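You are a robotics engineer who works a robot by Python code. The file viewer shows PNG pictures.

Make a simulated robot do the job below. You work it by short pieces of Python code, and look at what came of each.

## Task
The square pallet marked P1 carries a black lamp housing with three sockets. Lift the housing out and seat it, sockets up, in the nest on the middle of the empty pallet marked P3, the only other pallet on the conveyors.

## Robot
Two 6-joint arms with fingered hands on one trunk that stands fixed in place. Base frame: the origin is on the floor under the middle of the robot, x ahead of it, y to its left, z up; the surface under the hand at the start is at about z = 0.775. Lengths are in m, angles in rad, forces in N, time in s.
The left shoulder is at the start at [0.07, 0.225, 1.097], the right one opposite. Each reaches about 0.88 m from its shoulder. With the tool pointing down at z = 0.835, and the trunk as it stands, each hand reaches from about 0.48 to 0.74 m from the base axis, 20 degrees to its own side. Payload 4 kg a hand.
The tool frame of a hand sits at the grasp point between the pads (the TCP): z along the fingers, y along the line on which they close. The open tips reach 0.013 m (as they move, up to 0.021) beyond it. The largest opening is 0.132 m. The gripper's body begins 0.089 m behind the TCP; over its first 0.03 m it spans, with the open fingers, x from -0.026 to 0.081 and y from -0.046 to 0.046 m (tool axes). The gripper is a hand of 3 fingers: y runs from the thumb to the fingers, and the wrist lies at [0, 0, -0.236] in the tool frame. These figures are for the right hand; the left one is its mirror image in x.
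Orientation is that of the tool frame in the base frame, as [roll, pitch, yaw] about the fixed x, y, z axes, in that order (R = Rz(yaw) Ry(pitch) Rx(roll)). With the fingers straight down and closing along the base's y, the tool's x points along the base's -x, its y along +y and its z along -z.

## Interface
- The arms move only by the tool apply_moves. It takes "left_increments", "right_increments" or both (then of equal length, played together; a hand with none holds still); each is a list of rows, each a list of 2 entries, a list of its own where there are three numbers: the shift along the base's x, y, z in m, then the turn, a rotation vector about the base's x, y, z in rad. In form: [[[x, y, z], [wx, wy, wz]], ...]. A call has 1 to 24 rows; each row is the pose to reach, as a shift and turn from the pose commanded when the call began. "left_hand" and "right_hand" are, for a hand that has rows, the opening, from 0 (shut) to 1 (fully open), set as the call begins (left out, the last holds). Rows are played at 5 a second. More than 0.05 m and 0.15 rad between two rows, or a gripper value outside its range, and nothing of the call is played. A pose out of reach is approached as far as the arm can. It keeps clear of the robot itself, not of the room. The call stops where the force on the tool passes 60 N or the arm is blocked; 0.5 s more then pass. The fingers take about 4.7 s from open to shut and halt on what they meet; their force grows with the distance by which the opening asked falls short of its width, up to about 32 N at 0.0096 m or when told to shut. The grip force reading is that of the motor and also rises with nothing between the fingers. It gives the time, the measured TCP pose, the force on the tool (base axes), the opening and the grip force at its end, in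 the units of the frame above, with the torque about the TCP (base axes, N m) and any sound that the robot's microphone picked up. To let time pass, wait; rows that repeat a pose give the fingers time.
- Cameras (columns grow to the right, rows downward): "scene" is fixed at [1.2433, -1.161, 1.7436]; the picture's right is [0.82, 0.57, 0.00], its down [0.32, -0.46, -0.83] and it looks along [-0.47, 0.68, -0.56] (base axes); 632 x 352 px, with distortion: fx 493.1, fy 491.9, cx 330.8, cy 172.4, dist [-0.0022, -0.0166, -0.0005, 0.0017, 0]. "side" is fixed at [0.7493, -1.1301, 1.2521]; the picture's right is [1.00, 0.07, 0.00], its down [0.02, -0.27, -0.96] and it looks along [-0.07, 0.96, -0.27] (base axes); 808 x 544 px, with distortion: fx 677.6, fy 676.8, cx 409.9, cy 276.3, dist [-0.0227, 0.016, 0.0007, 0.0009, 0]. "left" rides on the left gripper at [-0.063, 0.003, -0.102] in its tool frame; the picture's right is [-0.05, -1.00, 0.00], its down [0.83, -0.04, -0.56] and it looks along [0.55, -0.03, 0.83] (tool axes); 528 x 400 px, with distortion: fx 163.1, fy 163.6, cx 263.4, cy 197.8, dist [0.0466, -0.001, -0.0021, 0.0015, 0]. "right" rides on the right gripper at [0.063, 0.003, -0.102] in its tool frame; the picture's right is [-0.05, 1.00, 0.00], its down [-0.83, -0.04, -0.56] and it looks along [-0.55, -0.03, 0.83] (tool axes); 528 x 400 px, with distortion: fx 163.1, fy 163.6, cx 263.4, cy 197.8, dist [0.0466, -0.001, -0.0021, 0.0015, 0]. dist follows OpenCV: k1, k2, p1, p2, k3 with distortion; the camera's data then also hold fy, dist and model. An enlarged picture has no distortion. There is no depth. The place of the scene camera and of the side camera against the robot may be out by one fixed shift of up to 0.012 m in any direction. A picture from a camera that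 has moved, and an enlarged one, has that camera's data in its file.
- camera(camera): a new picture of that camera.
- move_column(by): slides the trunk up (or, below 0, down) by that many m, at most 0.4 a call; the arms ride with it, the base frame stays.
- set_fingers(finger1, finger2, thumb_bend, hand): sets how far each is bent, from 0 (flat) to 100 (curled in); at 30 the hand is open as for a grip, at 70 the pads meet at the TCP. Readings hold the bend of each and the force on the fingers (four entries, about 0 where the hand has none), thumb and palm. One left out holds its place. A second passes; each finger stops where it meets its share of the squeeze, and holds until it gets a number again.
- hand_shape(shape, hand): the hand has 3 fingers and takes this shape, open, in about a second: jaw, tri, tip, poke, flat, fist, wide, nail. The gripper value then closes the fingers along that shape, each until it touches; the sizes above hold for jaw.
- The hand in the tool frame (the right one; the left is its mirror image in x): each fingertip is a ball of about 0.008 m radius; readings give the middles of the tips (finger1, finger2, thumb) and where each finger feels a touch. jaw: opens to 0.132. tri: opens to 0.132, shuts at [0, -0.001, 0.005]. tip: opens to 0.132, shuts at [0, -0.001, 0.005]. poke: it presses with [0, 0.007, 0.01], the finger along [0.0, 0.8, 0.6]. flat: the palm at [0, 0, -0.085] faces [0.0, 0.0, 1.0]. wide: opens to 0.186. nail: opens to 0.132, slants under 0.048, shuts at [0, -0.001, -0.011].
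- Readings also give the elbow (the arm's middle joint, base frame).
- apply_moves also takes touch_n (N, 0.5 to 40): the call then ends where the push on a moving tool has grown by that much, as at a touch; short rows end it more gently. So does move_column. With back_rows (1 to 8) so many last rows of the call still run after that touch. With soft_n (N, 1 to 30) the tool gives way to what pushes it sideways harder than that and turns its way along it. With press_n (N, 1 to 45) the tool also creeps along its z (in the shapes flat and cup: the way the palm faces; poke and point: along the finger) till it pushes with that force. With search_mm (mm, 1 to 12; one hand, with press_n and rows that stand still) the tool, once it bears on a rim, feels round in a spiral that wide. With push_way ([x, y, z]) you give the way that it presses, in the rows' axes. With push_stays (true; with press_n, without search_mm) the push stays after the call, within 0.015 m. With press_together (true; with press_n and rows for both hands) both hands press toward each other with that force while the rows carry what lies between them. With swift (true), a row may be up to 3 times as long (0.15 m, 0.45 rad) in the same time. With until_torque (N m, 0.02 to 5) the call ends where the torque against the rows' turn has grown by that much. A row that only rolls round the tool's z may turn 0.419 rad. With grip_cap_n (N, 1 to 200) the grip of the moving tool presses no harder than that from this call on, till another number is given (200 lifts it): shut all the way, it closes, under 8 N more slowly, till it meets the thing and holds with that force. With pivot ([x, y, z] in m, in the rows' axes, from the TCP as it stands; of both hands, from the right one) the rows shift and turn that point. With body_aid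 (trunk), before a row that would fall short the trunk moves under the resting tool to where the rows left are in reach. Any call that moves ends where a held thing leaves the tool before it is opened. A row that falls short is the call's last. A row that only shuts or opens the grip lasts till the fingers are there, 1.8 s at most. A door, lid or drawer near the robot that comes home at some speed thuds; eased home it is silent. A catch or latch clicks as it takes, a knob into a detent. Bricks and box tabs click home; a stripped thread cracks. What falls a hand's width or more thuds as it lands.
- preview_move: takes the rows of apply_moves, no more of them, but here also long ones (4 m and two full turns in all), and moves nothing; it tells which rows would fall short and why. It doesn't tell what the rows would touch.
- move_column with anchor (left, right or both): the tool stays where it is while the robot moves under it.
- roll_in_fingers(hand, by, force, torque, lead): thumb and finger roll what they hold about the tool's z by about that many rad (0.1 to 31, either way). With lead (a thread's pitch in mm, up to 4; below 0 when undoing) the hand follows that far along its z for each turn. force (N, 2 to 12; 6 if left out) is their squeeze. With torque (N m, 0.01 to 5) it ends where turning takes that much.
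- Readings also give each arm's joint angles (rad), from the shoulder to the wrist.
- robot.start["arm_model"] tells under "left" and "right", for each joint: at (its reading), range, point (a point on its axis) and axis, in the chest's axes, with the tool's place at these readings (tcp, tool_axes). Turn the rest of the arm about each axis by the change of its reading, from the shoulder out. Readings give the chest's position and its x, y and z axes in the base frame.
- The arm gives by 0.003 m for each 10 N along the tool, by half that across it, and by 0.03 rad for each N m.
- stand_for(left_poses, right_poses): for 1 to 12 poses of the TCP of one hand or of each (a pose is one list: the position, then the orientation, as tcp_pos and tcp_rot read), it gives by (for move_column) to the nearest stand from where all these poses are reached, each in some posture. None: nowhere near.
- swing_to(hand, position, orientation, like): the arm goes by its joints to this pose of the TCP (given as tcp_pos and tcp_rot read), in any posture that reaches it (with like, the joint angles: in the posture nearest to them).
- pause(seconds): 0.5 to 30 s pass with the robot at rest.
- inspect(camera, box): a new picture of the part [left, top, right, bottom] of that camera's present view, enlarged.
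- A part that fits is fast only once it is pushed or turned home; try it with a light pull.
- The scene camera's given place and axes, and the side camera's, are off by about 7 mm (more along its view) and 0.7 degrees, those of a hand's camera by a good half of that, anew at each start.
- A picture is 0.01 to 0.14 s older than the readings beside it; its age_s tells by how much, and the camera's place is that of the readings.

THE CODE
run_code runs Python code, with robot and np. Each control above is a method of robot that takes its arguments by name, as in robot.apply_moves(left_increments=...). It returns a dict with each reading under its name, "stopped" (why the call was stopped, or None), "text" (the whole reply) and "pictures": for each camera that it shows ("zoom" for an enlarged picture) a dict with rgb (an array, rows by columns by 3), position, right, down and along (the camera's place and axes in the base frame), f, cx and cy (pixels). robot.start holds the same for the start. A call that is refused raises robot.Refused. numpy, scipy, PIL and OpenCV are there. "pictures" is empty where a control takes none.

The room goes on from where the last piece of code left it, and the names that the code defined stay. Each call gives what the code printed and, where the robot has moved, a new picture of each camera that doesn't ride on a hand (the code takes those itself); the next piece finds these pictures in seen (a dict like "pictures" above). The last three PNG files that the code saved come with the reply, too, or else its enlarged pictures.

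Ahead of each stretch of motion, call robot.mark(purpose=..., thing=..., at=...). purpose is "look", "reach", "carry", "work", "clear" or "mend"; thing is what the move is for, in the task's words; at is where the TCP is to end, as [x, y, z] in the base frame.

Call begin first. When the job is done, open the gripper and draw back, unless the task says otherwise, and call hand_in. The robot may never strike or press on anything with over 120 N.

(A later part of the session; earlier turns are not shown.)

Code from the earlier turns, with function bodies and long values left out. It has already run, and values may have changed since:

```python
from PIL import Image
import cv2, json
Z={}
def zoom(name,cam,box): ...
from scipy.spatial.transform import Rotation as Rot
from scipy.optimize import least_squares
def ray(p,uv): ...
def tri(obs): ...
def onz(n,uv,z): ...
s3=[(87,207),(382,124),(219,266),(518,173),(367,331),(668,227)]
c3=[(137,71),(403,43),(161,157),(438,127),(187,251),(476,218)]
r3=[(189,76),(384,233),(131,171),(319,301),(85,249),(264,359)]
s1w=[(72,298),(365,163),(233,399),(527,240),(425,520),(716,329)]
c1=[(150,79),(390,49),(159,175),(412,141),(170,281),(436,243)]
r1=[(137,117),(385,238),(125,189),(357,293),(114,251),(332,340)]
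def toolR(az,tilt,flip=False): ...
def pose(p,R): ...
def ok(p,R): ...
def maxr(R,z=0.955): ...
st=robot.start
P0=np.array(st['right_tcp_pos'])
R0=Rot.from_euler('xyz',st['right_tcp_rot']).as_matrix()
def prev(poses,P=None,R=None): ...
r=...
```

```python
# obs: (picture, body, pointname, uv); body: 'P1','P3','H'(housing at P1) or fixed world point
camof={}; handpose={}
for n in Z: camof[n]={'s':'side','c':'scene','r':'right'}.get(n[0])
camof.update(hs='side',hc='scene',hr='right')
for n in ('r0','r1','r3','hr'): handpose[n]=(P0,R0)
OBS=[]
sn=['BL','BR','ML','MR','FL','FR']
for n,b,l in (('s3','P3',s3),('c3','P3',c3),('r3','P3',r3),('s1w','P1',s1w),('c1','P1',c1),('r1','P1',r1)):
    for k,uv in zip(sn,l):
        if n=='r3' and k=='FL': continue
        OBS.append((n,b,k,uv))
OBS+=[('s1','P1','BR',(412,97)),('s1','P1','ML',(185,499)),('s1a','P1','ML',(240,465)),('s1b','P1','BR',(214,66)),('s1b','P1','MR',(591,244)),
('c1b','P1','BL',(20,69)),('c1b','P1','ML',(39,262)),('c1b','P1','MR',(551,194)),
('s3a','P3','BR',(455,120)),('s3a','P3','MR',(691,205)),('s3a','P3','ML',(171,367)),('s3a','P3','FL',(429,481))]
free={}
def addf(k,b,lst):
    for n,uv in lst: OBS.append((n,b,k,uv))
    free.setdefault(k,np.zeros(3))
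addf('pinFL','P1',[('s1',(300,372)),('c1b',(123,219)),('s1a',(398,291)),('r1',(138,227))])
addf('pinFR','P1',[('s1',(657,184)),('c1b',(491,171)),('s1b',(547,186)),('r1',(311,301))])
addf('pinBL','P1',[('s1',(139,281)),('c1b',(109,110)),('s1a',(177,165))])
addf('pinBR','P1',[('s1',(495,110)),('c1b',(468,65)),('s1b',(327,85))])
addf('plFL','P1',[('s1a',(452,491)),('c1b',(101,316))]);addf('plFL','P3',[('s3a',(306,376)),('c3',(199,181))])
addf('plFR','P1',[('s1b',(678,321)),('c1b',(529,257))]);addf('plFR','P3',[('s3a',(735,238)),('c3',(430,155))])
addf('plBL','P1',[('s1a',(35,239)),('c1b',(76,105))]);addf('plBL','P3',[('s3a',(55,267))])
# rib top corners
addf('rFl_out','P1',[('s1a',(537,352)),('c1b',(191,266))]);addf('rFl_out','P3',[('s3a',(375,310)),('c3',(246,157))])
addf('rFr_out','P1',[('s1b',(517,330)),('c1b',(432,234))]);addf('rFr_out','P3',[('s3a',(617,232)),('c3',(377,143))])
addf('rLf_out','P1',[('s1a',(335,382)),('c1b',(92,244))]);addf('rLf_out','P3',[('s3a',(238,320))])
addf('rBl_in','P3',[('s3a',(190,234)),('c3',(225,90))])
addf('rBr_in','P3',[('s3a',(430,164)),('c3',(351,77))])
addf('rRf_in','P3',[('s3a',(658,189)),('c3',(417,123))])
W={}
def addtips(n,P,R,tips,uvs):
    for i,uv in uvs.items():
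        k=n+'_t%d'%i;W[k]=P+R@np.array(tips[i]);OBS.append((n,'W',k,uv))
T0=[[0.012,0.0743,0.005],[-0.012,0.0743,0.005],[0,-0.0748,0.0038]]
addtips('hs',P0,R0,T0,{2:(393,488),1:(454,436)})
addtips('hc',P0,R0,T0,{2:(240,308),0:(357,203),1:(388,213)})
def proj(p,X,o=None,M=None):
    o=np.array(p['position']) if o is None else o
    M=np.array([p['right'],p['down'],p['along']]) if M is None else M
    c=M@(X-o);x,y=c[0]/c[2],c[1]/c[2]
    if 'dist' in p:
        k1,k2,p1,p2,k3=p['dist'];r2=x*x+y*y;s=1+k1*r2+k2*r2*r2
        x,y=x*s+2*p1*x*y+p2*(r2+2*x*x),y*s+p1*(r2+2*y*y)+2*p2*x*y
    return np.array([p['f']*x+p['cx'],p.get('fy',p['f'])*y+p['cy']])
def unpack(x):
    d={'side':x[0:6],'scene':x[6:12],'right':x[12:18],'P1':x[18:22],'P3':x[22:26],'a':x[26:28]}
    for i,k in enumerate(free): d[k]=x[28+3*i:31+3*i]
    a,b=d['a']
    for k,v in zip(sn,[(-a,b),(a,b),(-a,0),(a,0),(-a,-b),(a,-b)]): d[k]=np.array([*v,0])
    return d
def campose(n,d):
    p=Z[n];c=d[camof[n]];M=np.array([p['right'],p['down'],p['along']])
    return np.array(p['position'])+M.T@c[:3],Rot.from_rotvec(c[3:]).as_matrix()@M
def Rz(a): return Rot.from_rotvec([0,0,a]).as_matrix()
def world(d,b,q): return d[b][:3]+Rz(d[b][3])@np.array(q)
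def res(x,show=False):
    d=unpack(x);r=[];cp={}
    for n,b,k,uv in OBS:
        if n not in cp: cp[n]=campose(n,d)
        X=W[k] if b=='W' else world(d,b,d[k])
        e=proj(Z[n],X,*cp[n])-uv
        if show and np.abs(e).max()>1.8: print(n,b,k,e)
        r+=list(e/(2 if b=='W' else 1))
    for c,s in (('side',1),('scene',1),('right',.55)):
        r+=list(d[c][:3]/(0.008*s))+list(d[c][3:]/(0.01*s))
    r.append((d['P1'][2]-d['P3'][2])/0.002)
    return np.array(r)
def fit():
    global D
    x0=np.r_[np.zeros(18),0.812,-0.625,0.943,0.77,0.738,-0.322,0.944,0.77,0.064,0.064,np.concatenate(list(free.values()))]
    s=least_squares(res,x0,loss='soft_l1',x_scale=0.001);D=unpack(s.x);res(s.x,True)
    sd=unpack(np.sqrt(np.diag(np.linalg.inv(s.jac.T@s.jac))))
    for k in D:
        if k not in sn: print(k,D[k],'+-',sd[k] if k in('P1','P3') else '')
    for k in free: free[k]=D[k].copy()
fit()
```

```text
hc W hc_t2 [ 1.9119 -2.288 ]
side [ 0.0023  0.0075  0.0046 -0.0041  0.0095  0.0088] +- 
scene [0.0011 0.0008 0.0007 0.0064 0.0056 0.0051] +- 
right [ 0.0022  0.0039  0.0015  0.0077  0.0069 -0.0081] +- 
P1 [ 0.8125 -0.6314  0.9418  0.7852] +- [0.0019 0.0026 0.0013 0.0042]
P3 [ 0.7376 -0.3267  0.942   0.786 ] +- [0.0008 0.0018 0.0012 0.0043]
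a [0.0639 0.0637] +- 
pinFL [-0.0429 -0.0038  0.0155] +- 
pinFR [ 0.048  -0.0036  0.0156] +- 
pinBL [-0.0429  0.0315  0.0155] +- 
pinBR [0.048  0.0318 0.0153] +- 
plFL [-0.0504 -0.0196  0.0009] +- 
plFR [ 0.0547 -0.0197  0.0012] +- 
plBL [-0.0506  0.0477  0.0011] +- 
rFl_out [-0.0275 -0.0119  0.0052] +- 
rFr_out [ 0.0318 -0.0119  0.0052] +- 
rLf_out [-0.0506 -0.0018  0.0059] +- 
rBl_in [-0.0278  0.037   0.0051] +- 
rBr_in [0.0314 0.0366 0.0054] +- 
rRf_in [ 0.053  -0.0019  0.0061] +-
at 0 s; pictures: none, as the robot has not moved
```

```python
def cray(n,uv):
    p=dict(Z[n]);o,M=campose(n,D);p.update(position=o,right=M[0],down=M[1],along=M[2]);return ray(p,uv)
def loc(X,b): return Rz(-D[b][3])@(np.array(X)-D[b][:3])
def onw(n,uv,w,b='P1'):
    o,d=cray(n,uv);return loc(o+d*(D[b][2]+w-o[2])/d[2],b)
def ctri(obs):
    A=np.zeros((3,3));b=np.zeros(3)
    for n,uv in obs:
        o,d=cray(n,uv);M=np.eye(3)-np.outer(d,d);A+=M;b+=M@o
    return np.linalg.solve(A,b)
print('housing top edges',onw('s1a',(270,250),0.0142),onw('s1a',(600,208),0.0142),onw('s1b',(470,135),0.015),onw('s1a',(300,94),0.015),onw('s1a',(392,320),0.0142),onw('s1a',(388,417),0.001))
print(onw('c1b',(99,170),0.0142),onw('c1b',(494,120),0.0142))
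print('pins',loc(ctri([('s1w',(41,127)),('r1',(268,81))]),'P1'),loc(ctri([('s1w',(132,91)),('r1',(359,130))]),'P1'))
print('block',loc(ctri([('s1w',(203,146)),('r1',(369,162))]),'P1'))
print('sensor top approx',onw('s1w',(320,82),0.02),onw('s1w',(320,82),0.01))
def graspR(yaw,tilt,th,f2):
    U=np.array([np.cos(yaw),np.sin(yaw),0]);V=np.array([-np.sin(yaw),np.cos(yaw),0])
    a=np.array(th)-np.array(f2);a/=np.linalg.norm(a)
    z=np.array([0,0,1.]);z=z-a*(a@z);z/=np.linalg.norm(z)
    Zw=-V*np.sin(tilt)-np.array([0,0,np.cos(tilt)])
    return np.column_stack([U,Zw,np.cross(U,Zw)])@np.column_stack([a,z,np.cross(a,z)]).T
th=np.array([0,-0.058,0.0095]);f2=np.array([-0.012,0.057,0.0105]);mid=(th+f2)/2
TILT=np.radians(55)
RG=graspR(D['P1'][3],TILT,th,f2)
PG=world(D,'P1',[0.0025,0.014,0.0135])-RG@mid
PP=world(D,'P3',[0.0022,0.014,0.0135])-RG@mid
print(RG,PG,PP)
rv=Rot.from_matrix(RG@R0.T).as_rotvec();ang=np.linalg.norm(rv);rvl=rv/ang*(ang-2*np.pi);print(rv,ang,rvl)
PH=PG+[0,0,0.035]
for name,v in(('short',rv),('long',rvl)):
    poses=[(P0+(PH-P0)*s,Rot.from_rotvec(v*s).as_matrix()@R0) for s in np.linspace(0,1,13)[1:]]
    poses+=[(PG,RG),(PG+[0,0,0.06],RG),(PP+[0,0,0.06],RG),(PP,RG)]
    print(name,prev(poses)['text'])
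AM=robot.start['arm_model']['right']
CA=np.array(st['chest axes']).T;CP=np.array(st['chest position'])
def fk(q):
    R=np.eye(3);t=np.zeros(3);pts=[]
    for i in range(7):
        p=np.array(AM['point'][i]);a=np.array(AM['axis'][i]);pts.append(R@p+t)
        if not a.any(): continue
        Ri=Rot.from_rotvec(a/np.linalg.norm(a)*(q[i]-AM['at'][i])).as_matrix()
        t=t+R@(p-Ri@p);R=R@Ri
    f=lambda x: CP+CA@(CA@x+[0.0205,0,0])
    return f(R@np.array(AM['tcp'])+t),CA@CA@R@np.array(AM['tool_axes']).T,[f(p) for p in pts]
q0=np.array(st['right_joint angles']);print(fk(q0)[:2],fk(q0)[2][3])
def ik(P,R,q):
    g=lambda x:np.r_[fk(x)[0]-P,0.3*Rot.from_matrix(fk(x)[1]@R.T).as_rotvec(),x[2]]
    s=least_squares(g,q);return s.x,s.cost
q=q0
for P,R in poses:
    q,c=ik(P,R,q);print(q.round(2),'%.1e'%c,fk(q)[2][3],fk(q)[2][5])
```

```text
housing top edges [-0.0463  0.0129  0.0142] [-0.0097 -0.0058  0.0142] [0.0522 0.0116 0.015 ] [-0.0188  0.0342  0.015 ] [-0.0462 -0.0061  0.0142] [-0.0453 -0.0054  0.001 ]
[-0.0471  0.014   0.0142] [0.0516 0.0136 0.0142]
pins [-0.01    0.1418  0.0066] [0.0327 0.1425 0.0064]
block [ 0.0382  0.1124 -0.0044]
sensor top approx [0.0662 0.0867 0.02  ] [0.0825 0.1006 0.01  ]
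[[ 0.4772 -0.6663  0.573 ]
 [-0.3306 -0.7403 -0.5854]
 [ 0.8142  0.0899 -0.5736]] [ 0.8011 -0.6162  0.9659] [ 0.7261 -0.3118  0.9662]
[-1.0951  0.533   2.222 ] 2.5339121594036773 [ 1.6204 -0.7887 -3.2878]
short right hand would fall short: row 1, 2, 3, 4, 5, 6, 7, 8, 9, 10, 11, 12, 13, 14, 15 (row 1: the arm is stretched; short by 0.033 m and 0.192 rad; another posture of the arm reaches the last pose; with body_aid the robot looks for a place from which the rows are in reach)
right fingertips at the last pose, as now bent (base frame): [[0.68, -0.373, 0.979], [0.668, -0.364, 0.96], [0.773, -0.258, 0.956]]
long right hand would fall short: row 11, 14, 15, 16 (row 11: the arm is stretched; short by 0.03 m and 4.887 rad; another posture of the arm reaches the last pose; with body_aid the robot looks for a place from which the rows are in reach)
right fingertips at the last pose, as now bent (base frame): [[0.68, -0.373, 0.979], [0.668, -0.364, 0.96], [0.773, -0.258, 0.956]]
(array([ 0.6704, -0.2244,  1.1157]), array([[-0.9999, -0.0001, -0.008 ],
       [-0.0001,  1.    ,  0.    ],
       [ 0.008 ,  0.    , -0.9999]])) [ 0.3635 -0.2244  1.2725]
[ 2.33  0.11  0.    0.67  0.06 -1.57 -1.38] 3.5e-18 [ 0.3493 -0.2593  1.2895] [ 0.6629 -0.2883  1.3397]
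[ 2.39  0.21  0.    0.81  0.1  -1.39 -1.19] 1.1e-18 [ 0.3331 -0.2927  1.3012] [ 0.6472 -0.3435  1.3225]
[ 2.45  0.32  0.    0.95  0.13 -1.2  -1.01] 2.1e-19 [ 0.3151 -0.3245  1.3084] [ 0.6272 -0.3893  1.3009]
[ 2.5   0.41  0.    1.08  0.13 -0.99 -0.82] 1.0e-19 [ 0.297  -0.3537  1.311 ] [ 0.6059 -0.4246  1.2761]
[ 2.54  0.5  -0.    1.18  0.13 -0.77 -0.62] 2.7e-18 [ 0.2811 -0.3786  1.3091] [ 0.5864 -0.4491  1.2496]
[ 2.56  0.57  0.    1.27  0.1  -0.56 -0.39] 8.6e-17 [ 0.2702 -0.3976  1.3038] [ 0.5716 -0.4635  1.2231]
[ 2.56  0.61 -0.    1.32  0.03 -0.35 -0.1 ] 4.8e-28 [ 0.267  -0.4086  1.2969] [ 0.564  -0.4695  1.1981]
[ 2.52  0.62 -0.    1.34 -0.25 -0.18  0.43] 4.4e-17 [ 0.2734 -0.4105  1.2894] [ 0.5655 -0.4698  1.1761]
[ 2.45  0.59  0.    1.3  -1.13 -0.13  1.62] 1.2e-25 [ 0.2891 -0.4038  1.2801] [ 0.5769 -0.4675  1.1585]
[ 2.35  0.54 -0.    1.19 -1.49 -0.22  2.3 ] 7.8e-20 [ 0.3122 -0.391   1.2653] [ 0.5982 -0.4659  1.1459]
[ 2.22  0.49 -0.    1.   -1.3  -0.34  2.44] 1.4e-19 [ 0.3403 -0.3756  1.2388] [ 0.6284 -0.4684  1.1386]
[ 1.99  0.44 -0.    0.61 -0.9  -0.54  2.38] 3.4e-29 [ 0.3727 -0.3605  1.1826] [ 0.6657 -0.4778  1.1365]
[ 1.94  0.44  0.    0.63 -0.96 -0.49  2.46] 6.3e-17 [ 0.3764 -0.3612  1.1682] [ 0.6657 -0.4778  1.1015]
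[ 2.02  0.43  0.    0.58 -0.85 -0.58  2.31] 3.3e-23 [ 0.3709 -0.3594  1.1899] [ 0.6657 -0.4778  1.1615]
[ 2.48 -0.14  0.    1.52 -1.22 -0.65  3.3 ] 4.3e-28 [ 0.3167 -0.1798  1.325 ] [ 0.5906 -0.1734  1.1617]
[ 2.37 -0.14 -0.    1.54 -1.4  -0.63  3.52] 5.4e-18 [ 0.3402 -0.179   1.2991] [ 0.5906 -0.1734  1.1017]
at 0 s; pictures: scene, side
```

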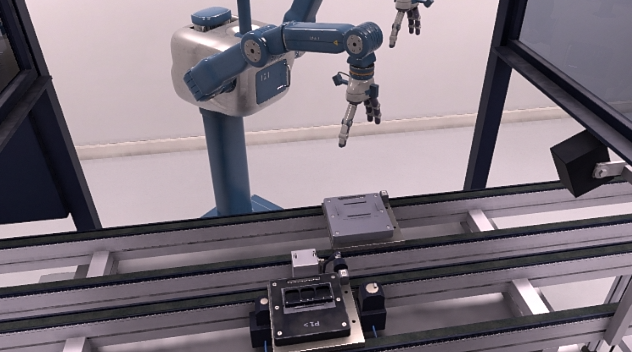

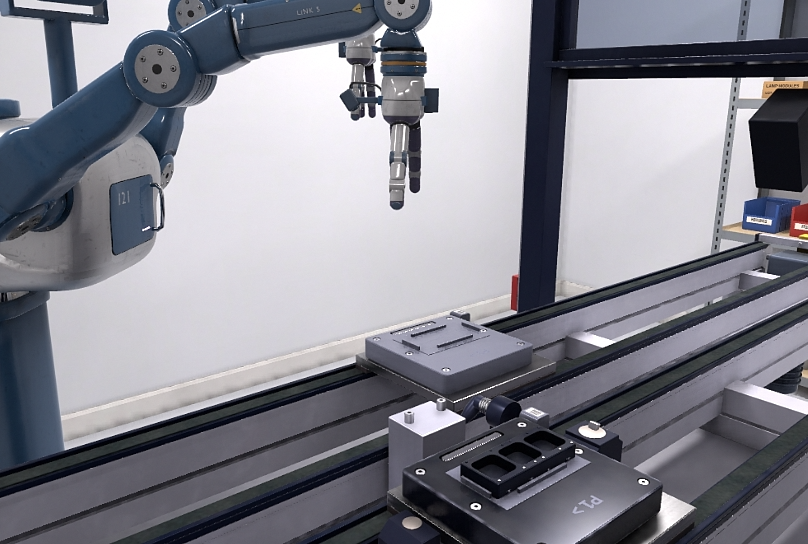

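```python
th=np.array([0,-0.058,0.010]);f2=np.array([-0.012,0.057,0.011]);mid=(th+f2)/2
RG=graspR(D['P1'][3],TILT,th,f2)
PG=world(D,'P1',[0.0025,0.014,0.0135])-RG@mid
PP=world(D,'P3',[0.0022,0.014,0.0135])-RG@mid
V=Rz(D['P1'][3])[:,1]
PH=PG+[0,0,0.05]+0.01*V
qh,c=ik(PH,RG,np.array([2,0.44,0,0.63,2.24,0.54,-0.76]));print(qh,c)
for s in np.linspace(0,1,11):
    P,R,pts=fk(q0+(qh-q0)*s);print(round(s,1),P,'dev',round(np.linalg.norm(np.cross(P-P0,(PH-P0)/np.linalg.norm(PH-P0))),3),'z',R[:,2],'elbow',pts[3])
q=qh
for P in [PG,PG+[0,0,0.05],(PG*2+PP)/3+[0,0,0.05],(PG+2*PP)/3+[0,0,0.05],PP+[0,0,0.05],PP]:
    q,c=ik(P,RG,q);print(q.round(2),'%.1e'%c)
```

```text
[ 2.0783  0.4373 -0.      0.72    2.1445  0.5375 -0.6903] 6.547093967046322e-18
0.0 [ 0.6704 -0.2244  1.1157] dev 0.001 z [-0.008   0.     -0.9999] elbow [ 0.3635 -0.2244  1.2725]
0.1 [ 0.7214 -0.1964  1.1089] dev 0.059 z [ 0.1845  0.2315 -0.9551] elbow [ 0.3664 -0.2385  1.2674]
0.2 [ 0.7722 -0.1793  1.1215] dev 0.112 z [ 0.3825  0.4159 -0.825 ] elbow [ 0.3687 -0.2526  1.2619]
0.3 [ 0.8208 -0.1825  1.1473] dev 0.16 z [ 0.5773  0.5123 -0.6357] elbow [ 0.3704 -0.2666  1.256 ]
0.4 [ 0.8636 -0.2116  1.1769] dev 0.201 z [ 0.7545  0.4974 -0.428 ] elbow [ 0.3714 -0.2805  1.2497]
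0.5 [ 0.8962 -0.2665  1.1993] dev 0.229 z [ 0.8947  0.3714 -0.248 ] elbow [ 0.3718 -0.2944  1.2432]
0.6 [ 0.9137 -0.3414  1.205 ] dev 0.236 z [ 0.9778  0.1585 -0.1365] elbow [ 0.3716 -0.3081  1.2363]
0.7 [ 0.9123 -0.4257  1.188 ] dev 0.216 z [ 0.988  -0.097  -0.1195] elbow [ 0.3707 -0.3216  1.2293]
0.8 [ 0.8906 -0.5065  1.1473] dev 0.166 z [ 0.9184 -0.3402 -0.2016] elbow [ 0.3691 -0.3349  1.222 ]
0.9 [ 0.8497 -0.5708  1.0871] dev 0.091 z [ 0.7742 -0.5169 -0.3652] elbow [ 0.3668 -0.3481  1.2145]
1.0 [ 0.7938 -0.6088  1.0162] dev 0.0 z [ 0.573  -0.5854 -0.5735] elbow [ 0.3639 -0.361   1.2068]
[ 1.94  0.44 -0.    0.63  2.17  0.49 -0.67] 5.6e-26
[ 2.01  0.43 -0.    0.6   2.27  0.56 -0.8 ] 4.8e-26
[ 2.28  0.32 -0.    1.14  1.77  0.57 -0.19] 6.7e-23
[2.39 0.12 0.   1.4  1.71 0.63 0.09] 6.9e-20
[ 2.46 -0.14 -0.    1.53  1.89  0.64  0.2 ] 2.8e-22
[ 2.37 -0.14  0.    1.54  1.75  0.63  0.38] 2.6e-19
at 0 s; pictures: none, as the robot has not moved
```

```python
th=np.array([0,-0.058,0.010]);f1=np.array([0.012,0.057,0.011]);mid=(th+f1)/2
TILT=np.radians(54)
RG=graspR(D['P1'][3],TILT,f1,th)
PG=world(D,'P1',[0.0025,0.014,0.0135])-RG@mid
PP=world(D,'P3',[0.0022,0.014,0.0135])-RG@mid
# camera body corners from the side picture
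def ony(n,uv,y):
    o,d=cray(n,uv);return o+d*(y-o[1])/d[1]
camc=[R0.T@(ony('hs',uv,-0.223)-P0) for uv in [(198,122),(236,178),(268,155),(233,97),(233,77)]]
camc=[c+[0,s,0] for c in camc for s in(-0.014,0.014)]
for c in camc: print(c,loc(PG+RG@c,'P1'))
PH=PG+[0,0,0.028]
qh,c=ik(PH,RG,np.array([2,0.44,0,0.63,-0.9,-0.54,-0.8]));print(qh,c)
def ease(n):
    t=np.arange(1,n+1)/n;return 0.5-0.5*np.cos(np.pi*t)
path=[];q=q0;last=(P0,R0)
for s in ease(18):
    _,R,_=fk(q0+(qh-q0)*s)
    R=Rot.from_rotvec((1-s)*Rot.from_matrix(R0@fk(q0)[1].T).as_rotvec()).as_matrix()@R
    R=Rot.from_matrix(R).as_matrix()
    P=P0+(PH-P0)*s;P[2]=P0[2]+(PH[2]-P0[2])*(0.55*s+0.45*s**4)
    q,c=ik(P,R,q);path.append((P,R))
    print(P,q.round(2),'step',round(np.linalg.norm(P-last[0]),3),round(Rot.from_matrix(R@last[1].T).magnitude(),3),'cam z',round(min((P+R@k)[2] for k in camc),3));last=(P,R)
path[-1]=(PH,RG)
print(prev(path+[(PG,RG),(PG-0.006*V,RG),(PG+[0,0,0.045],RG),(PP+[0,0,0.045],RG),(PP,RG)])['text'])
```

```text
[ 0.0838 -0.011  -0.1236] [-0.001   0.1686  0.0288]
[ 0.0838  0.017  -0.1236] [0.0268 0.167  0.0313]
[ 0.0693 -0.011  -0.1028] [-0.0024  0.1433  0.0283]
[ 0.0693  0.017  -0.1028] [0.0255 0.1418 0.0308]
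[ 0.0567 -0.011  -0.1116] [-0.0037  0.1431  0.0436]
[ 0.0567  0.017  -0.1116] [0.0241 0.1415 0.0461]
[ 0.0701 -0.011  -0.133 ] [-0.0025  0.1682  0.0454]
[ 0.0701  0.017  -0.133 ] [0.0253 0.1667 0.0478]
[ 0.07   -0.011  -0.1404] [-0.0026  0.1741  0.0497]
[ 0.07    0.017  -0.1404] [0.0253 0.1726 0.0522]
[ 1.9839  0.4439  0.      0.6037 -0.8488 -0.5292 -0.608 ] 1.5640117667869697e-21
[ 0.671  -0.2289  1.1149] [ 2.27  0.01 -0.    0.54 -0.01 -1.72 -1.57] step 0.003 0.013 cam z 1.218
[ 0.6739 -0.2377  1.1134] [ 2.29  0.02 -0.    0.57 -0.03 -1.68 -1.54] step 0.009 0.04 cam z 1.215
[ 0.6788 -0.2521  1.1109] [ 2.31  0.03 -0.    0.61 -0.06 -1.62 -1.5 ] step 0.015 0.064 cam z 1.209
[ 0.6853 -0.2716  1.1076] [ 2.33  0.05 -0.    0.67 -0.1  -1.55 -1.45] step 0.021 0.085 cam z 1.202
[ 0.6933 -0.2956  1.1035] [ 2.35  0.08 -0.    0.72 -0.16 -1.47 -1.38] step 0.026 0.102 cam z 1.193
[ 0.7027 -0.3235  1.0985] [ 2.36  0.11 -0.    0.77 -0.23 -1.37 -1.3 ] step 0.03 0.114 cam z 1.181
[ 0.713  -0.3544  1.0929] [ 2.36  0.14 -0.    0.81 -0.31 -1.28 -1.21] step 0.033 0.121 cam z 1.167
[ 0.724  -0.3872  1.0863] [ 2.36  0.17 -0.    0.84 -0.39 -1.18 -1.11] step 0.035 0.123 cam z 1.152
[ 0.7353 -0.4211  1.0787] [ 2.35  0.21  0.    0.86 -0.49 -1.08 -1.01] step 0.037 0.119 cam z 1.135
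[ 0.7467 -0.455   1.0699] [ 2.33  0.25 -0.    0.87 -0.59 -0.98 -0.91] step 0.037 0.112 cam z 1.116
[ 0.7577 -0.4879  1.0597] [ 2.29  0.29  0.    0.87 -0.68 -0.89 -0.81] step 0.036 0.101 cam z 1.097
[ 0.768  -0.5187  1.0482] [ 2.25  0.33 -0.    0.85 -0.76 -0.8  -0.73] step 0.034 0.088 cam z 1.077
[ 0.7773 -0.5466  1.0359] [ 2.2   0.36  0.    0.81 -0.83 -0.72 -0.66] step 0.032 0.074 cam z 1.058
[ 0.7854 -0.5707  1.0235] [ 2.14  0.39 -0.    0.77 -0.87 -0.65 -0.62] step 0.028 0.06 cam z 1.039
[ 0.7919 -0.5902  1.012 ] [ 2.09  0.41  0.    0.71 -0.88 -0.6  -0.6 ] step 0.024 0.046 cam z 1.022
[ 0.7967 -0.6046  1.0026] [ 2.03  0.43 -0.    0.66 -0.87 -0.56 -0.59] step 0.018 0.033 cam z 1.009
[ 0.7997 -0.6134  0.9965] [ 2.    0.44  0.    0.62 -0.86 -0.54 -0.6 ] step 0.011 0.019 cam z 1.001
[ 0.8007 -0.6163  0.9943] [ 1.98  0.44 -0.    0.6  -0.85 -0.53 -0.61] step 0.004 0.006 cam z 0.998
every row is in reach
right fingertips at the last pose, as now bent (base frame): [[0.774, -0.259, 0.96], [0.782, -0.27, 0.979], [0.667, -0.363, 0.957]]
at 0 s; pictures: scene, side
```

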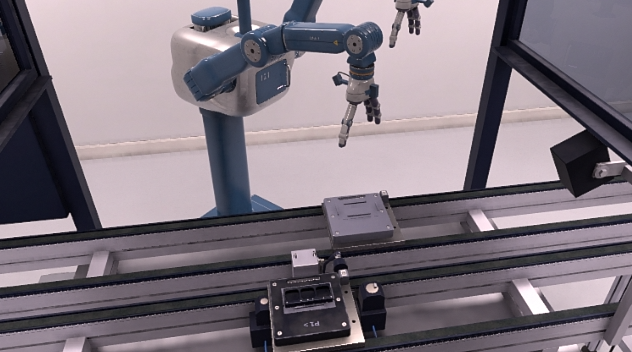

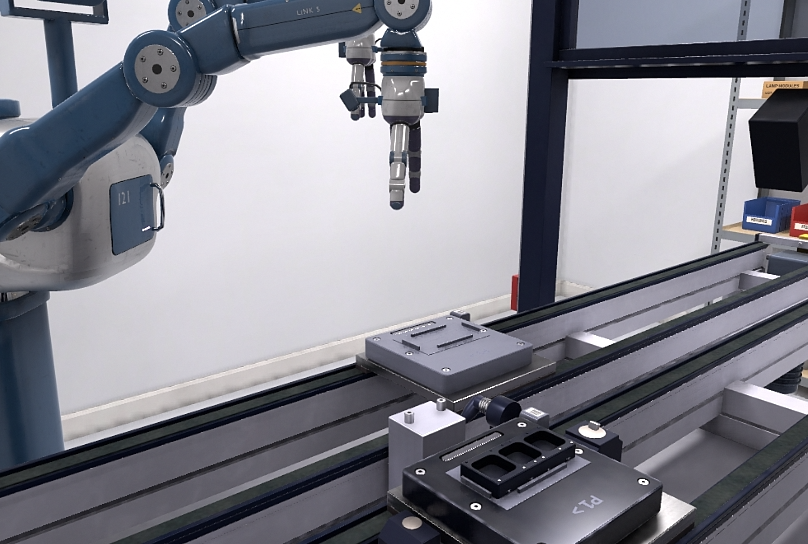

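```python
CMD=[P0.copy(),R0.copy()]
def state(r):
    global P,R,last_r
    last_r=r;P=np.array(r['right_tcp_pos']);R=Rot.from_euler('xyz',r['right_tcp_rot']).as_matrix()
    print('\n'.join(l for l in r['text'].split('\n') if not l.startswith('left')))
def go(poses,**kw):
    rows=[[list(map(float,np.array(p)-CMD[0])),list(map(float,Rot.from_matrix(r@CMD[1].T).as_rotvec()))] for p,r in poses]
    r=robot.apply_moves(right_increments=rows,**kw);state(r)
    CMD[0],CMD[1]=P.copy(),R.copy()
    return r
robot.mark(purpose='reach',thing='black lamp housing on pallet P1',at=list(map(float,PG)))
r=go(path,right_hand=0.85)
print(P-PH,Rot.from_matrix(R@RG.T).as_rotvec())
for t in r['right_fingertips']: print(loc(P+R@np.array(t),'P1'))
def zz(n,cam,box):
    r=robot.inspect(camera=cam,box=box);p=r['pictures']['zoom'];Z[n]=p;camof[n]=cam;handpose[n]=(P.copy(),R.copy())
    Image.fromarray(p['rgb']).save(n+'.png')
zz('sA','side',[425,370,615,515]);zz('cA','scene',[262,250,352,320]);zz('rA','right',[150,60,380,240])
```

```text
time: 4.2
right_tcp_pos: [0.7981, -0.6165, 0.9932]
right_tcp_rot: [3.001, 0.943, 2.184]
right_force: [1.1, -0.1, 0.1]
right_ft_torque: [-0.02, 0.05, 0.0]
right_width: 0.1116
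right_grasp_force: 0.0
right_shape: jaw
right_bend: [36.0, 36.0, 37.0]
right_finger forces: [0.0, 0.0, 0.1, 0.1, 0.1, 0.0]
right_fingertips: [[0.0122, 0.064, 0.0059], [-0.0121, 0.0644, 0.0059], [0.0003, -0.0654, 0.004]]
right_joint angles: [1.998, 0.443, 0.0, 0.637, -0.904, -0.522, -0.559]
right_elbow: [0.348, -0.3615, 1.1942]
right joints allow a turn about the tool's z of: [3.84, -2.269]
trunk travel left (down, up): [-0.63, 0.21]
chest position: [0.0199, 0.0007, 1.0964]
chest axes: [[0.9998, 0.0, -0.0192], [0.0, 1.0, 0.0], [0.0192, 0.0, 0.9998]]
[-0.0026 -0.0002 -0.0011] [-0.0105 -0.0004 -0.0044]
[0.0652 0.0192 0.0434]
[0.0632 0.0052 0.0631]
[-0.0647  0.0214  0.0435]
at 4 s; pictures: scene, side, sA.png, cA.png, rA.png
```

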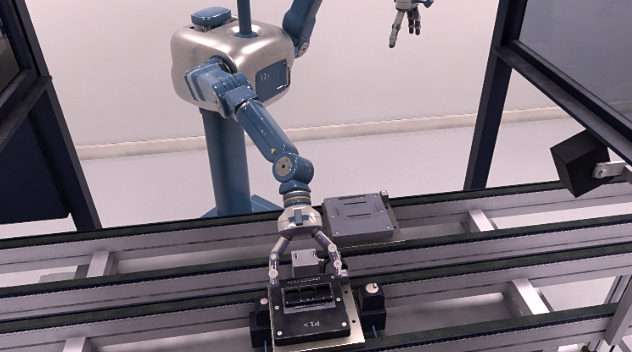

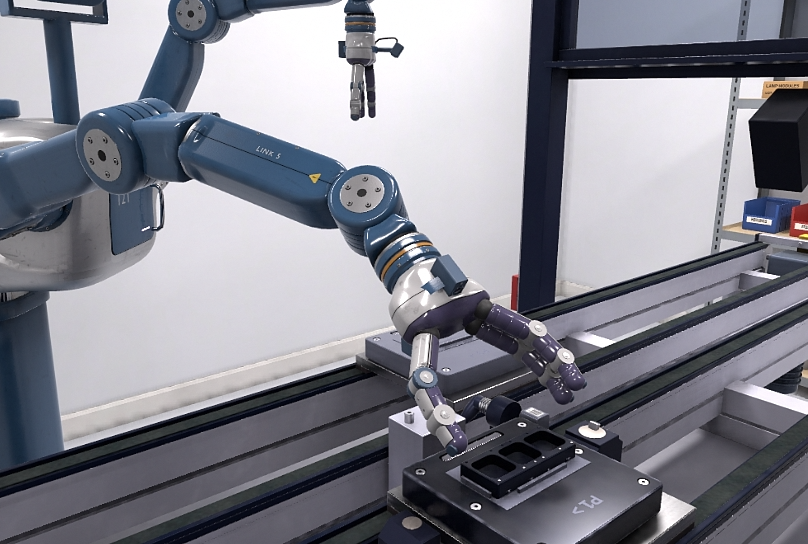

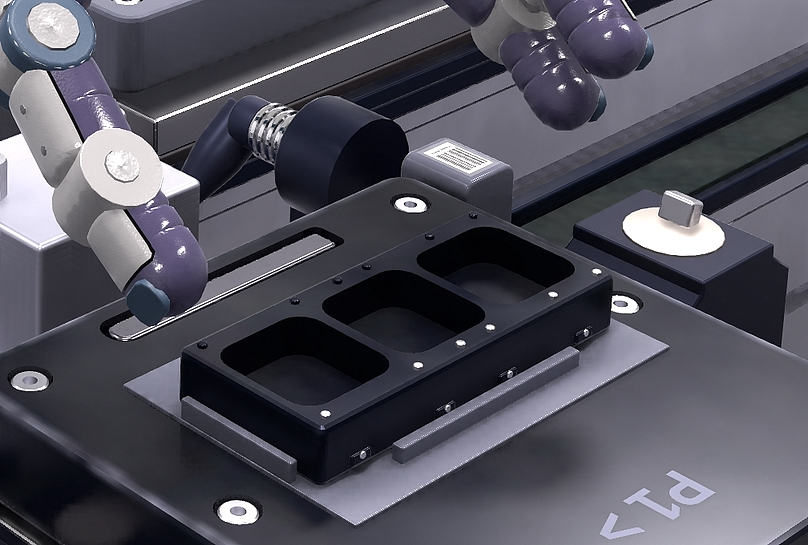

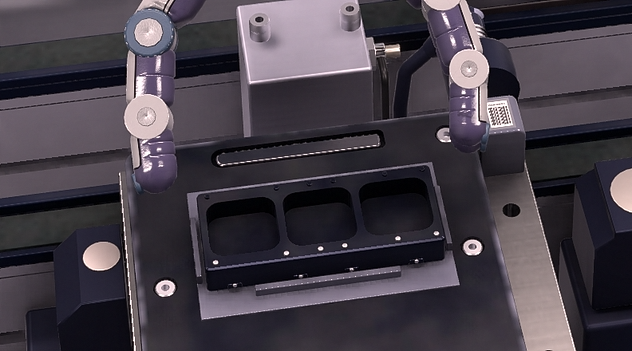

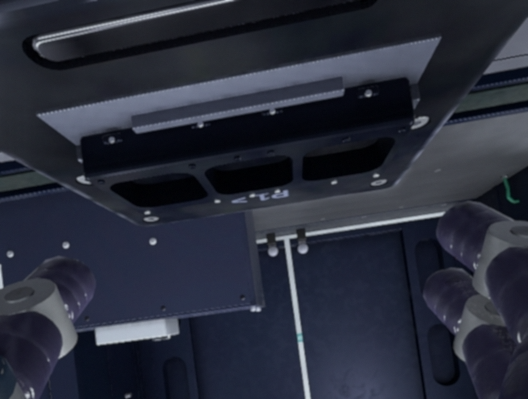

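```python
PA,RA=P.copy(),R.copy();TA=[[0.012,0.0642,0.0059],[-0.012,0.0642,0.0059],[0,-0.0653,0.004]]
def overlay(n,tips,P,R,sc=2,crop=None,out=None):
    im=cv2.resize(Z[n]['rgb'],None,fx=sc,fy=sc,interpolation=cv2.INTER_CUBIC)
    im=(255*(im/255.)**0.7).astype(np.uint8);o,M=campose(n,D)
    for t,rad in zip(tips,(0.0082,0.0082,0.009)):
        X=P+R@np.array(t);uv=proj(Z[n],X,o,M);print(n,uv)
        d=(X-o)/np.linalg.norm(X-o);a=np.cross(d,[0,0,1]);a/=np.linalg.norm(a);b=np.cross(d,a)
        for k in np.linspace(0,2*np.pi,40):
            w=(proj(Z[n],X+rad*(a*np.cos(k)+b*np.sin(k)),o,M)+.5)*sc-.5
            cv2.circle(im,(int(round(w[0])),int(round(w[1]))),1,(0,255,0),-1)
    if crop: im=im[crop[1]*sc:crop[3]*sc,crop[0]*sc:crop[2]*sc]
    Image.fromarray(im).save(out or n+'_o.png')
overlay('sA',TA,P,R,crop=(60,0,700,360));overlay('cA',TA,P,R)
```

```text
sA [569.9171 103.0886]
sA [618.6001  48.3355]
sA [166.9247 276.6754]
cA [468.4419 139.0366]
cA [469.1525 131.3826]
cA [152.299 175.   ]
at 4 s; pictures: sA_o.png, cA_o.png
```

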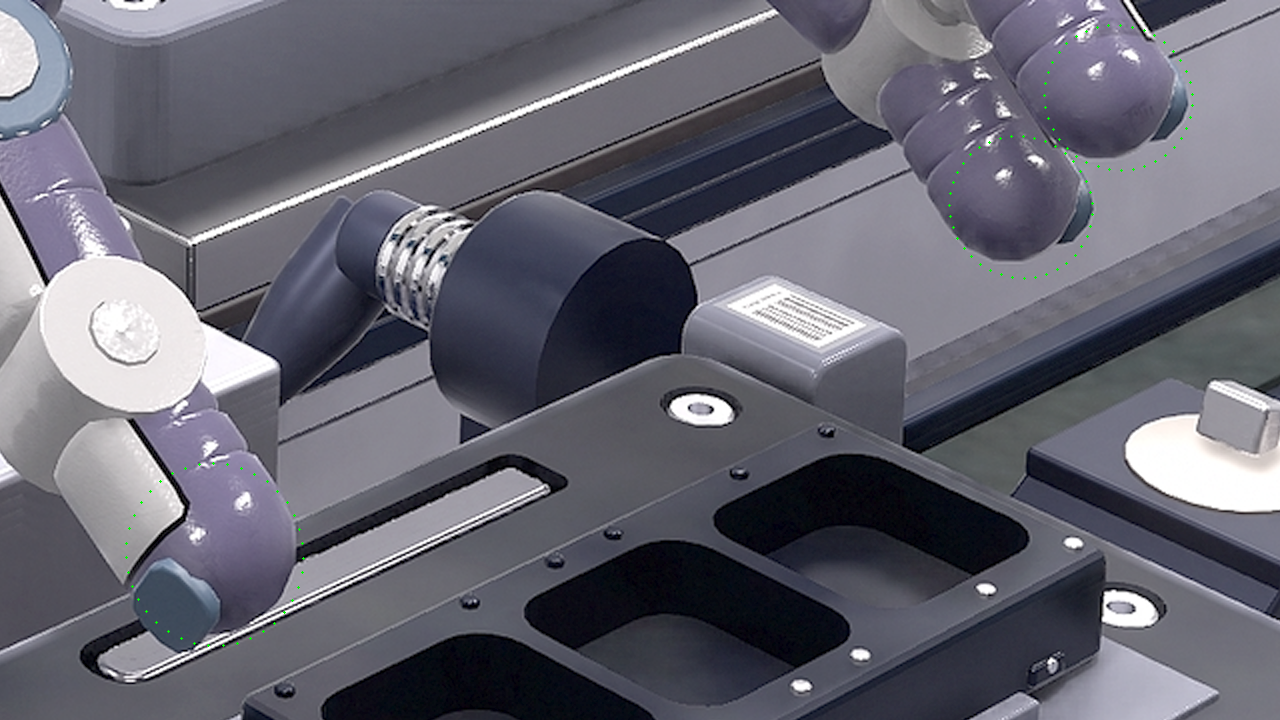

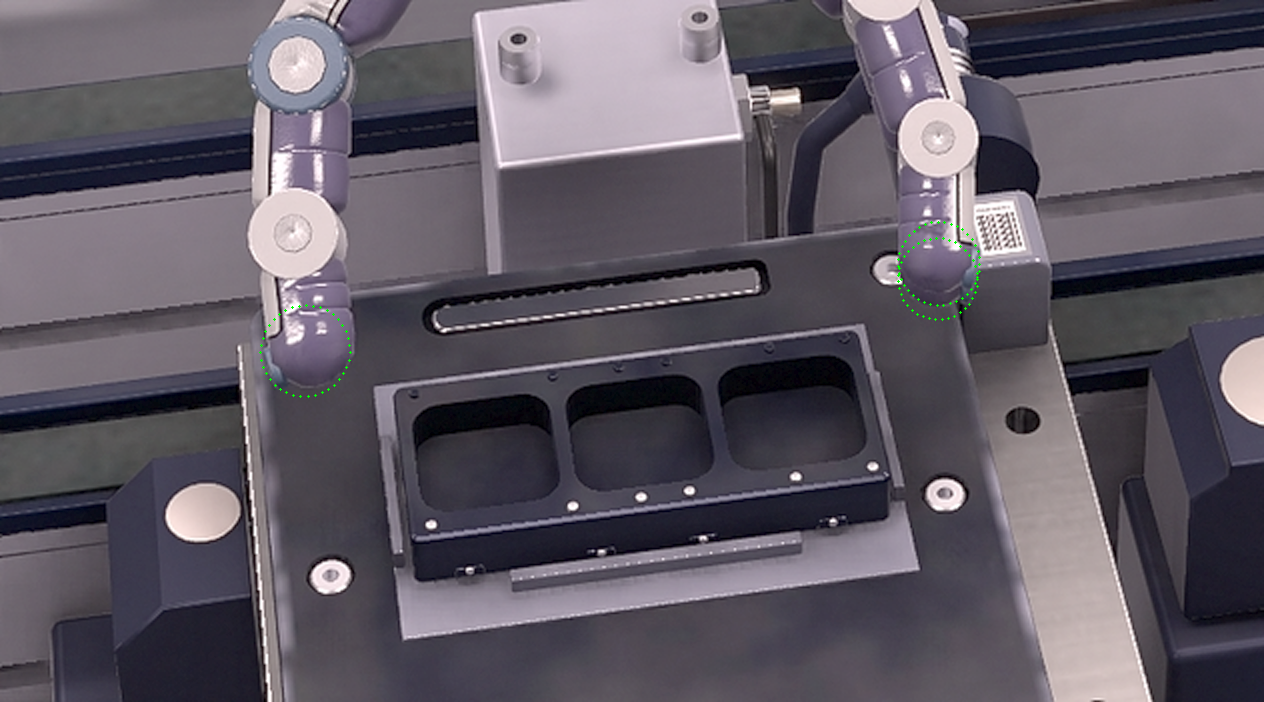

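```python
addtips('sA',PA,RA,TA,{0:(563.3,94.8),1:(611.8,42.8),2:(164.3,271.8)})
addtips('cA',PA,RA,TA,{1:(467.8,127.3),2:(153.3,170.8)})
addf('plBL','P1',[('rA',(37,115))]);addf('plBR','P1',[('rA',(441,37)),('c1b',(483,53))]);free['plBR']=np.array([0.0547,0.0477,0.001])
OBS+=[('rA','P1','FL',(150,218)),('rA','P1','FR',(379,181.5))]
fit()
for t in TA: print(loc(P+R@np.array(t),'P1'))
overlay('rA',TA,P,R)
```

```text
hc W hc_t2 [ 2.3024 -3.1917]
sA W sA_t0 [1.1574 3.5208]
sA W sA_t2 [-1.9619 -1.5729]
side [ 0.004   0.008   0.0012 -0.0041  0.0114  0.0081] +- 
scene [ 0.0033  0.0028 -0.0032  0.0053  0.0077  0.005 ] +- 
right [ 0.0011  0.0026  0.0016  0.0113  0.006  -0.0066] +- 
P1 [ 0.8135 -0.633   0.9411  0.786 ] +- [0.0003 0.0006 0.0004 0.0017]
P3 [ 0.738  -0.3277  0.9415  0.7868] +- [0.0004 0.0007 0.0004 0.0019]
a [0.064 0.064] +- 
pinFL [-0.043  -0.0038  0.0156] +- 
pinFR [ 0.0481 -0.0036  0.0156] +- 
pinBL [-0.043   0.0316  0.0156] +- 
pinBR [0.0482 0.0319 0.0154] +- 
plFL [-0.0505 -0.0196  0.001 ] +- 
plFR [ 0.0549 -0.0198  0.0012] +- 
plBL [-0.0508  0.0477  0.0012] +- 
rFl_out [-0.0276 -0.0119  0.0052] +- 
rFr_out [ 0.0319 -0.012   0.0052] +- 
rLf_out [-0.0507 -0.0018  0.0059] +- 
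rBl_in [-0.0278  0.0371  0.0051] +- 
rBr_in [0.0315 0.0367 0.0054] +- 
rRf_in [ 0.0531 -0.0019  0.006 ] +- 
plBR [0.0548 0.0478 0.0013] +- 
[0.0658 0.0209 0.0442]
[0.0634 0.0071 0.0636]
[-0.0642  0.0231  0.0444]
rA [464.304  227.7926]
rA [447.2339 292.9285]
rA [ 65.3453 285.6388]
at 4 s; pictures: rA_o.png
```

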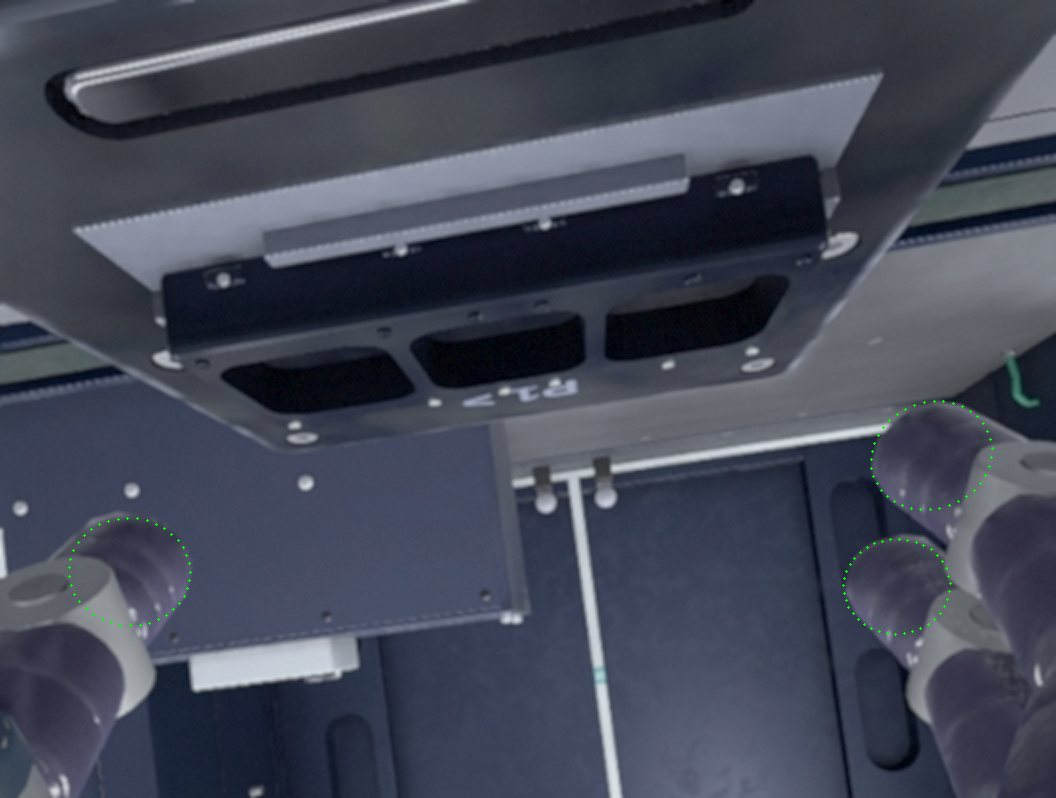

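```python
th=np.array([0,-0.0585,0.004]);f1=np.array([0.012,0.0573,0.006]);mid=(th+f1)/2
RG=graspR(D['P1'][3]+0.002,np.radians(55),f1,th)
PG=world(D,'P1',[0.0021,0.014,0.0140])-RG@mid
def line(Pb,Rb,n):
    Pa,Ra=CMD;v=Rot.from_matrix(Rb@Ra.T).as_rotvec()
    return [(Pa+(Pb-Pa)*s,Rot.from_rotvec(v*s).as_matrix()@Ra) for s in ease(n)]
pl=line(PG,RG,6)
t=prev(pl+[(PG+[0,0,0.03],RG)],P,R)['text'];print(t,PG,min(loc(PG+RG@c,'P1')[2] for c in camc))
if t.startswith('every'):
    robot.mark(purpose='reach',thing='black lamp housing on pallet P1',at=list(map(float,PG)))
    r=go(pl)
    print(P-PG,Rot.from_matrix(R@RG.T).as_rotvec())
    for t in list(r['right_fingertips'])+[th,f1]: print(loc(P+R@np.array(t),'P1'))
    zz('sB','side',[425,390,615,520]);zz('cB','scene',[265,262,352,320]);zz('rB','right',[160,110,370,250])
```

```text
right hand would fall short: row 7 (row 7: the arm is stretched; short by 0.01 m and 0.0 rad; no clear posture reaches the last pose from here; with body_aid the robot looks for a place from which the rows are in reach)
right fingertips at the last pose, as now bent (base frame): [[0.848, -0.575, 0.987], [0.856, -0.586, 1.006], [0.757, -0.666, 0.985]] [ 0.8046 -0.6212  0.963 ] 0.02337197176592054
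at 4 s; pictures: scene, side
```

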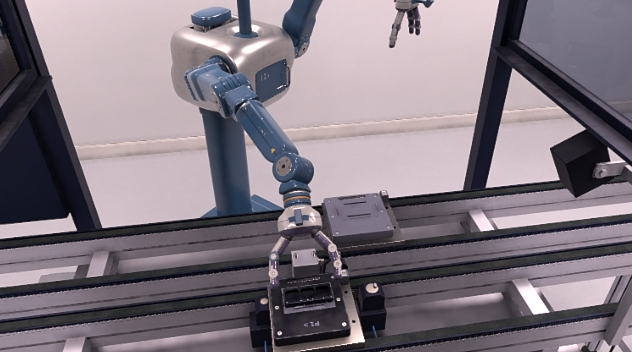

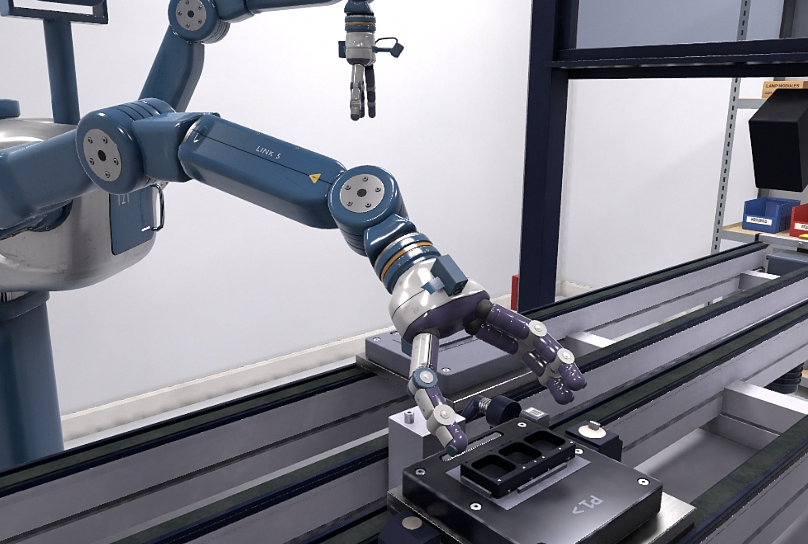

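```python
TILT=np.radians(56.5)
RG=graspR(D['P1'][3]+0.002,TILT,f1,th)
PG=world(D,'P1',[0.0021,0.014,0.0140])-RG@mid
pl=line(PG,RG,6)
t=prev(pl+[(PG+[0,0,0.03],RG)],P,R)['text'];print(t,PG,min(loc(PG+RG@c,'P1')[2] for c in camc))
if t.startswith('every'):
    robot.mark(purpose='reach',thing='black lamp housing on pallet P1',at=list(map(float,PG)))
    r=go(pl,touch_n=6)
    print(P-PG,Rot.from_matrix(R@RG.T).as_rotvec())
    for t in list(r['right_fingertips'])+[th,f1]: print(loc(P+R@np.array(t),'P1'))
    zz('sB','side',[425,390,615,520]);zz('cB','scene',[265,262,352,320]);zz('rB','right',[160,110,370,250])
```

```text
every row is in reach
right fingertips at the last pose, as now bent (base frame): [[0.848, -0.575, 0.987], [0.856, -0.586, 1.007], [0.757, -0.666, 0.984]] [ 0.8044 -0.6211  0.9629] 0.01948241039093801
time: 6.4
right_tcp_pos: [0.8043, -0.6207, 0.9625]
right_tcp_rot: [2.971, 0.968, 2.177]
right_force: [0.3, 0.3, -0.1]
right_ft_torque: [0.0, -0.01, -0.02]
right_width: 0.1116
right_grasp_force: 0.0
right_shape: jaw
right_bend: [36.0, 36.0, 37.0]
right_finger forces: [0.1, 0.0, 0.1, 0.0, 0.1, 0.0]
right_fingertips: [[0.0122, 0.064, 0.0059], [-0.0121, 0.0644, 0.0059], [0.0003, -0.0654, 0.004]]
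right_joint angles: [1.922, 0.45, 0.0, 0.613, -0.942, -0.442, -0.494]
right_elbow: [0.3528, -0.3646, 1.1679]
right joints allow a turn about the tool's z of: [3.84, -2.269]
trunk travel left (down, up): [-0.63, 0.21]
chest position: [0.02, 0.0006, 1.0964]
chest axes: [[0.9998, 0.0, -0.0192], [0.0, 1.0, 0.0], [0.0192, 0.0, 0.9998]]
[-0.0001  0.0004 -0.0004] [0.0067 0.005  0.0028]
[0.0672 0.0146 0.0142]
[0.0651 0.0011 0.0342]
[-0.0628  0.0146  0.0126]
[-0.0559  0.0141  0.0135]
[0.0605 0.0147 0.0136]
at 6 s; pictures: scene, side, sB.png, cB.png, rB.png
```

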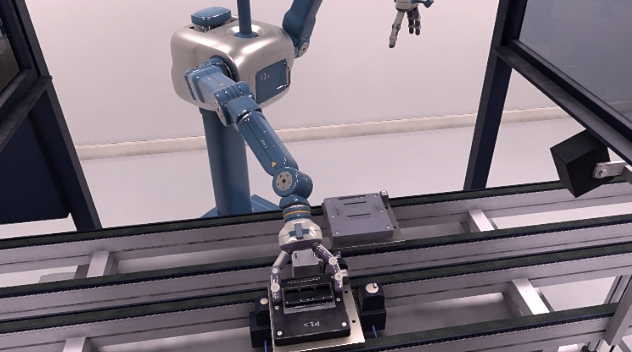

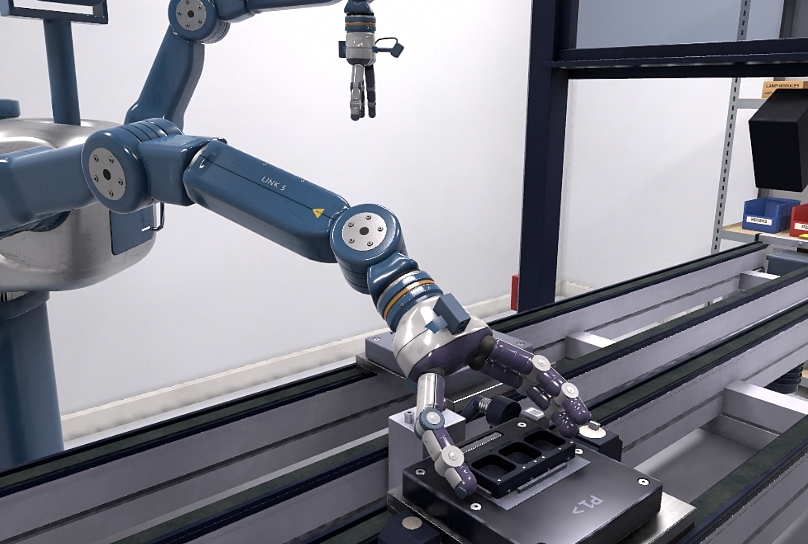

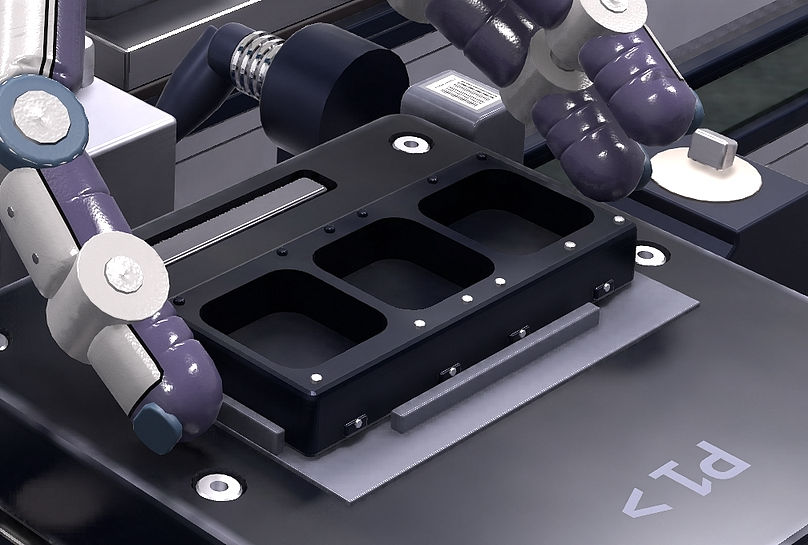

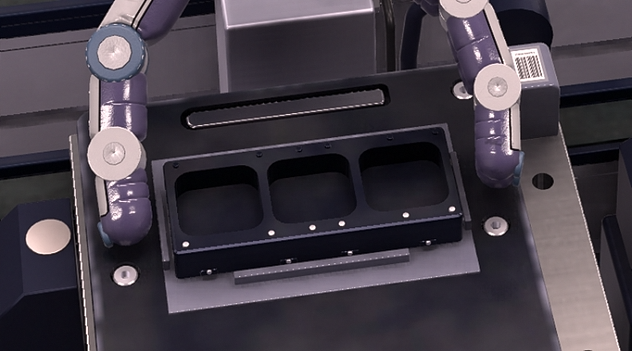

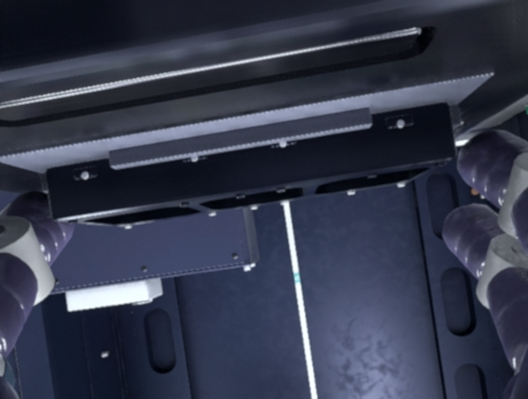

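```python
PB,RB=P.copy(),R.copy();TB=r['right_fingertips']
overlay('sB',TB,P,R,crop=(90,40,730,500));overlay('cB',TB,P,R);overlay('rB',TB,P,R)
```

```text
sB [601.8408 163.1173]
sB [655.6317 102.7655]
sB [168.5229 387.6363]
cB [497.147  163.6354]
cB [498.8752 153.8862]
cB [122.7831 215.7282]
rB [493.711  155.3607]
rB [475.0319 230.7172]
rB [ 39.5409 221.6763]
at 6 s; pictures: sB_o.png, cB_o.png, rB_o.png
```

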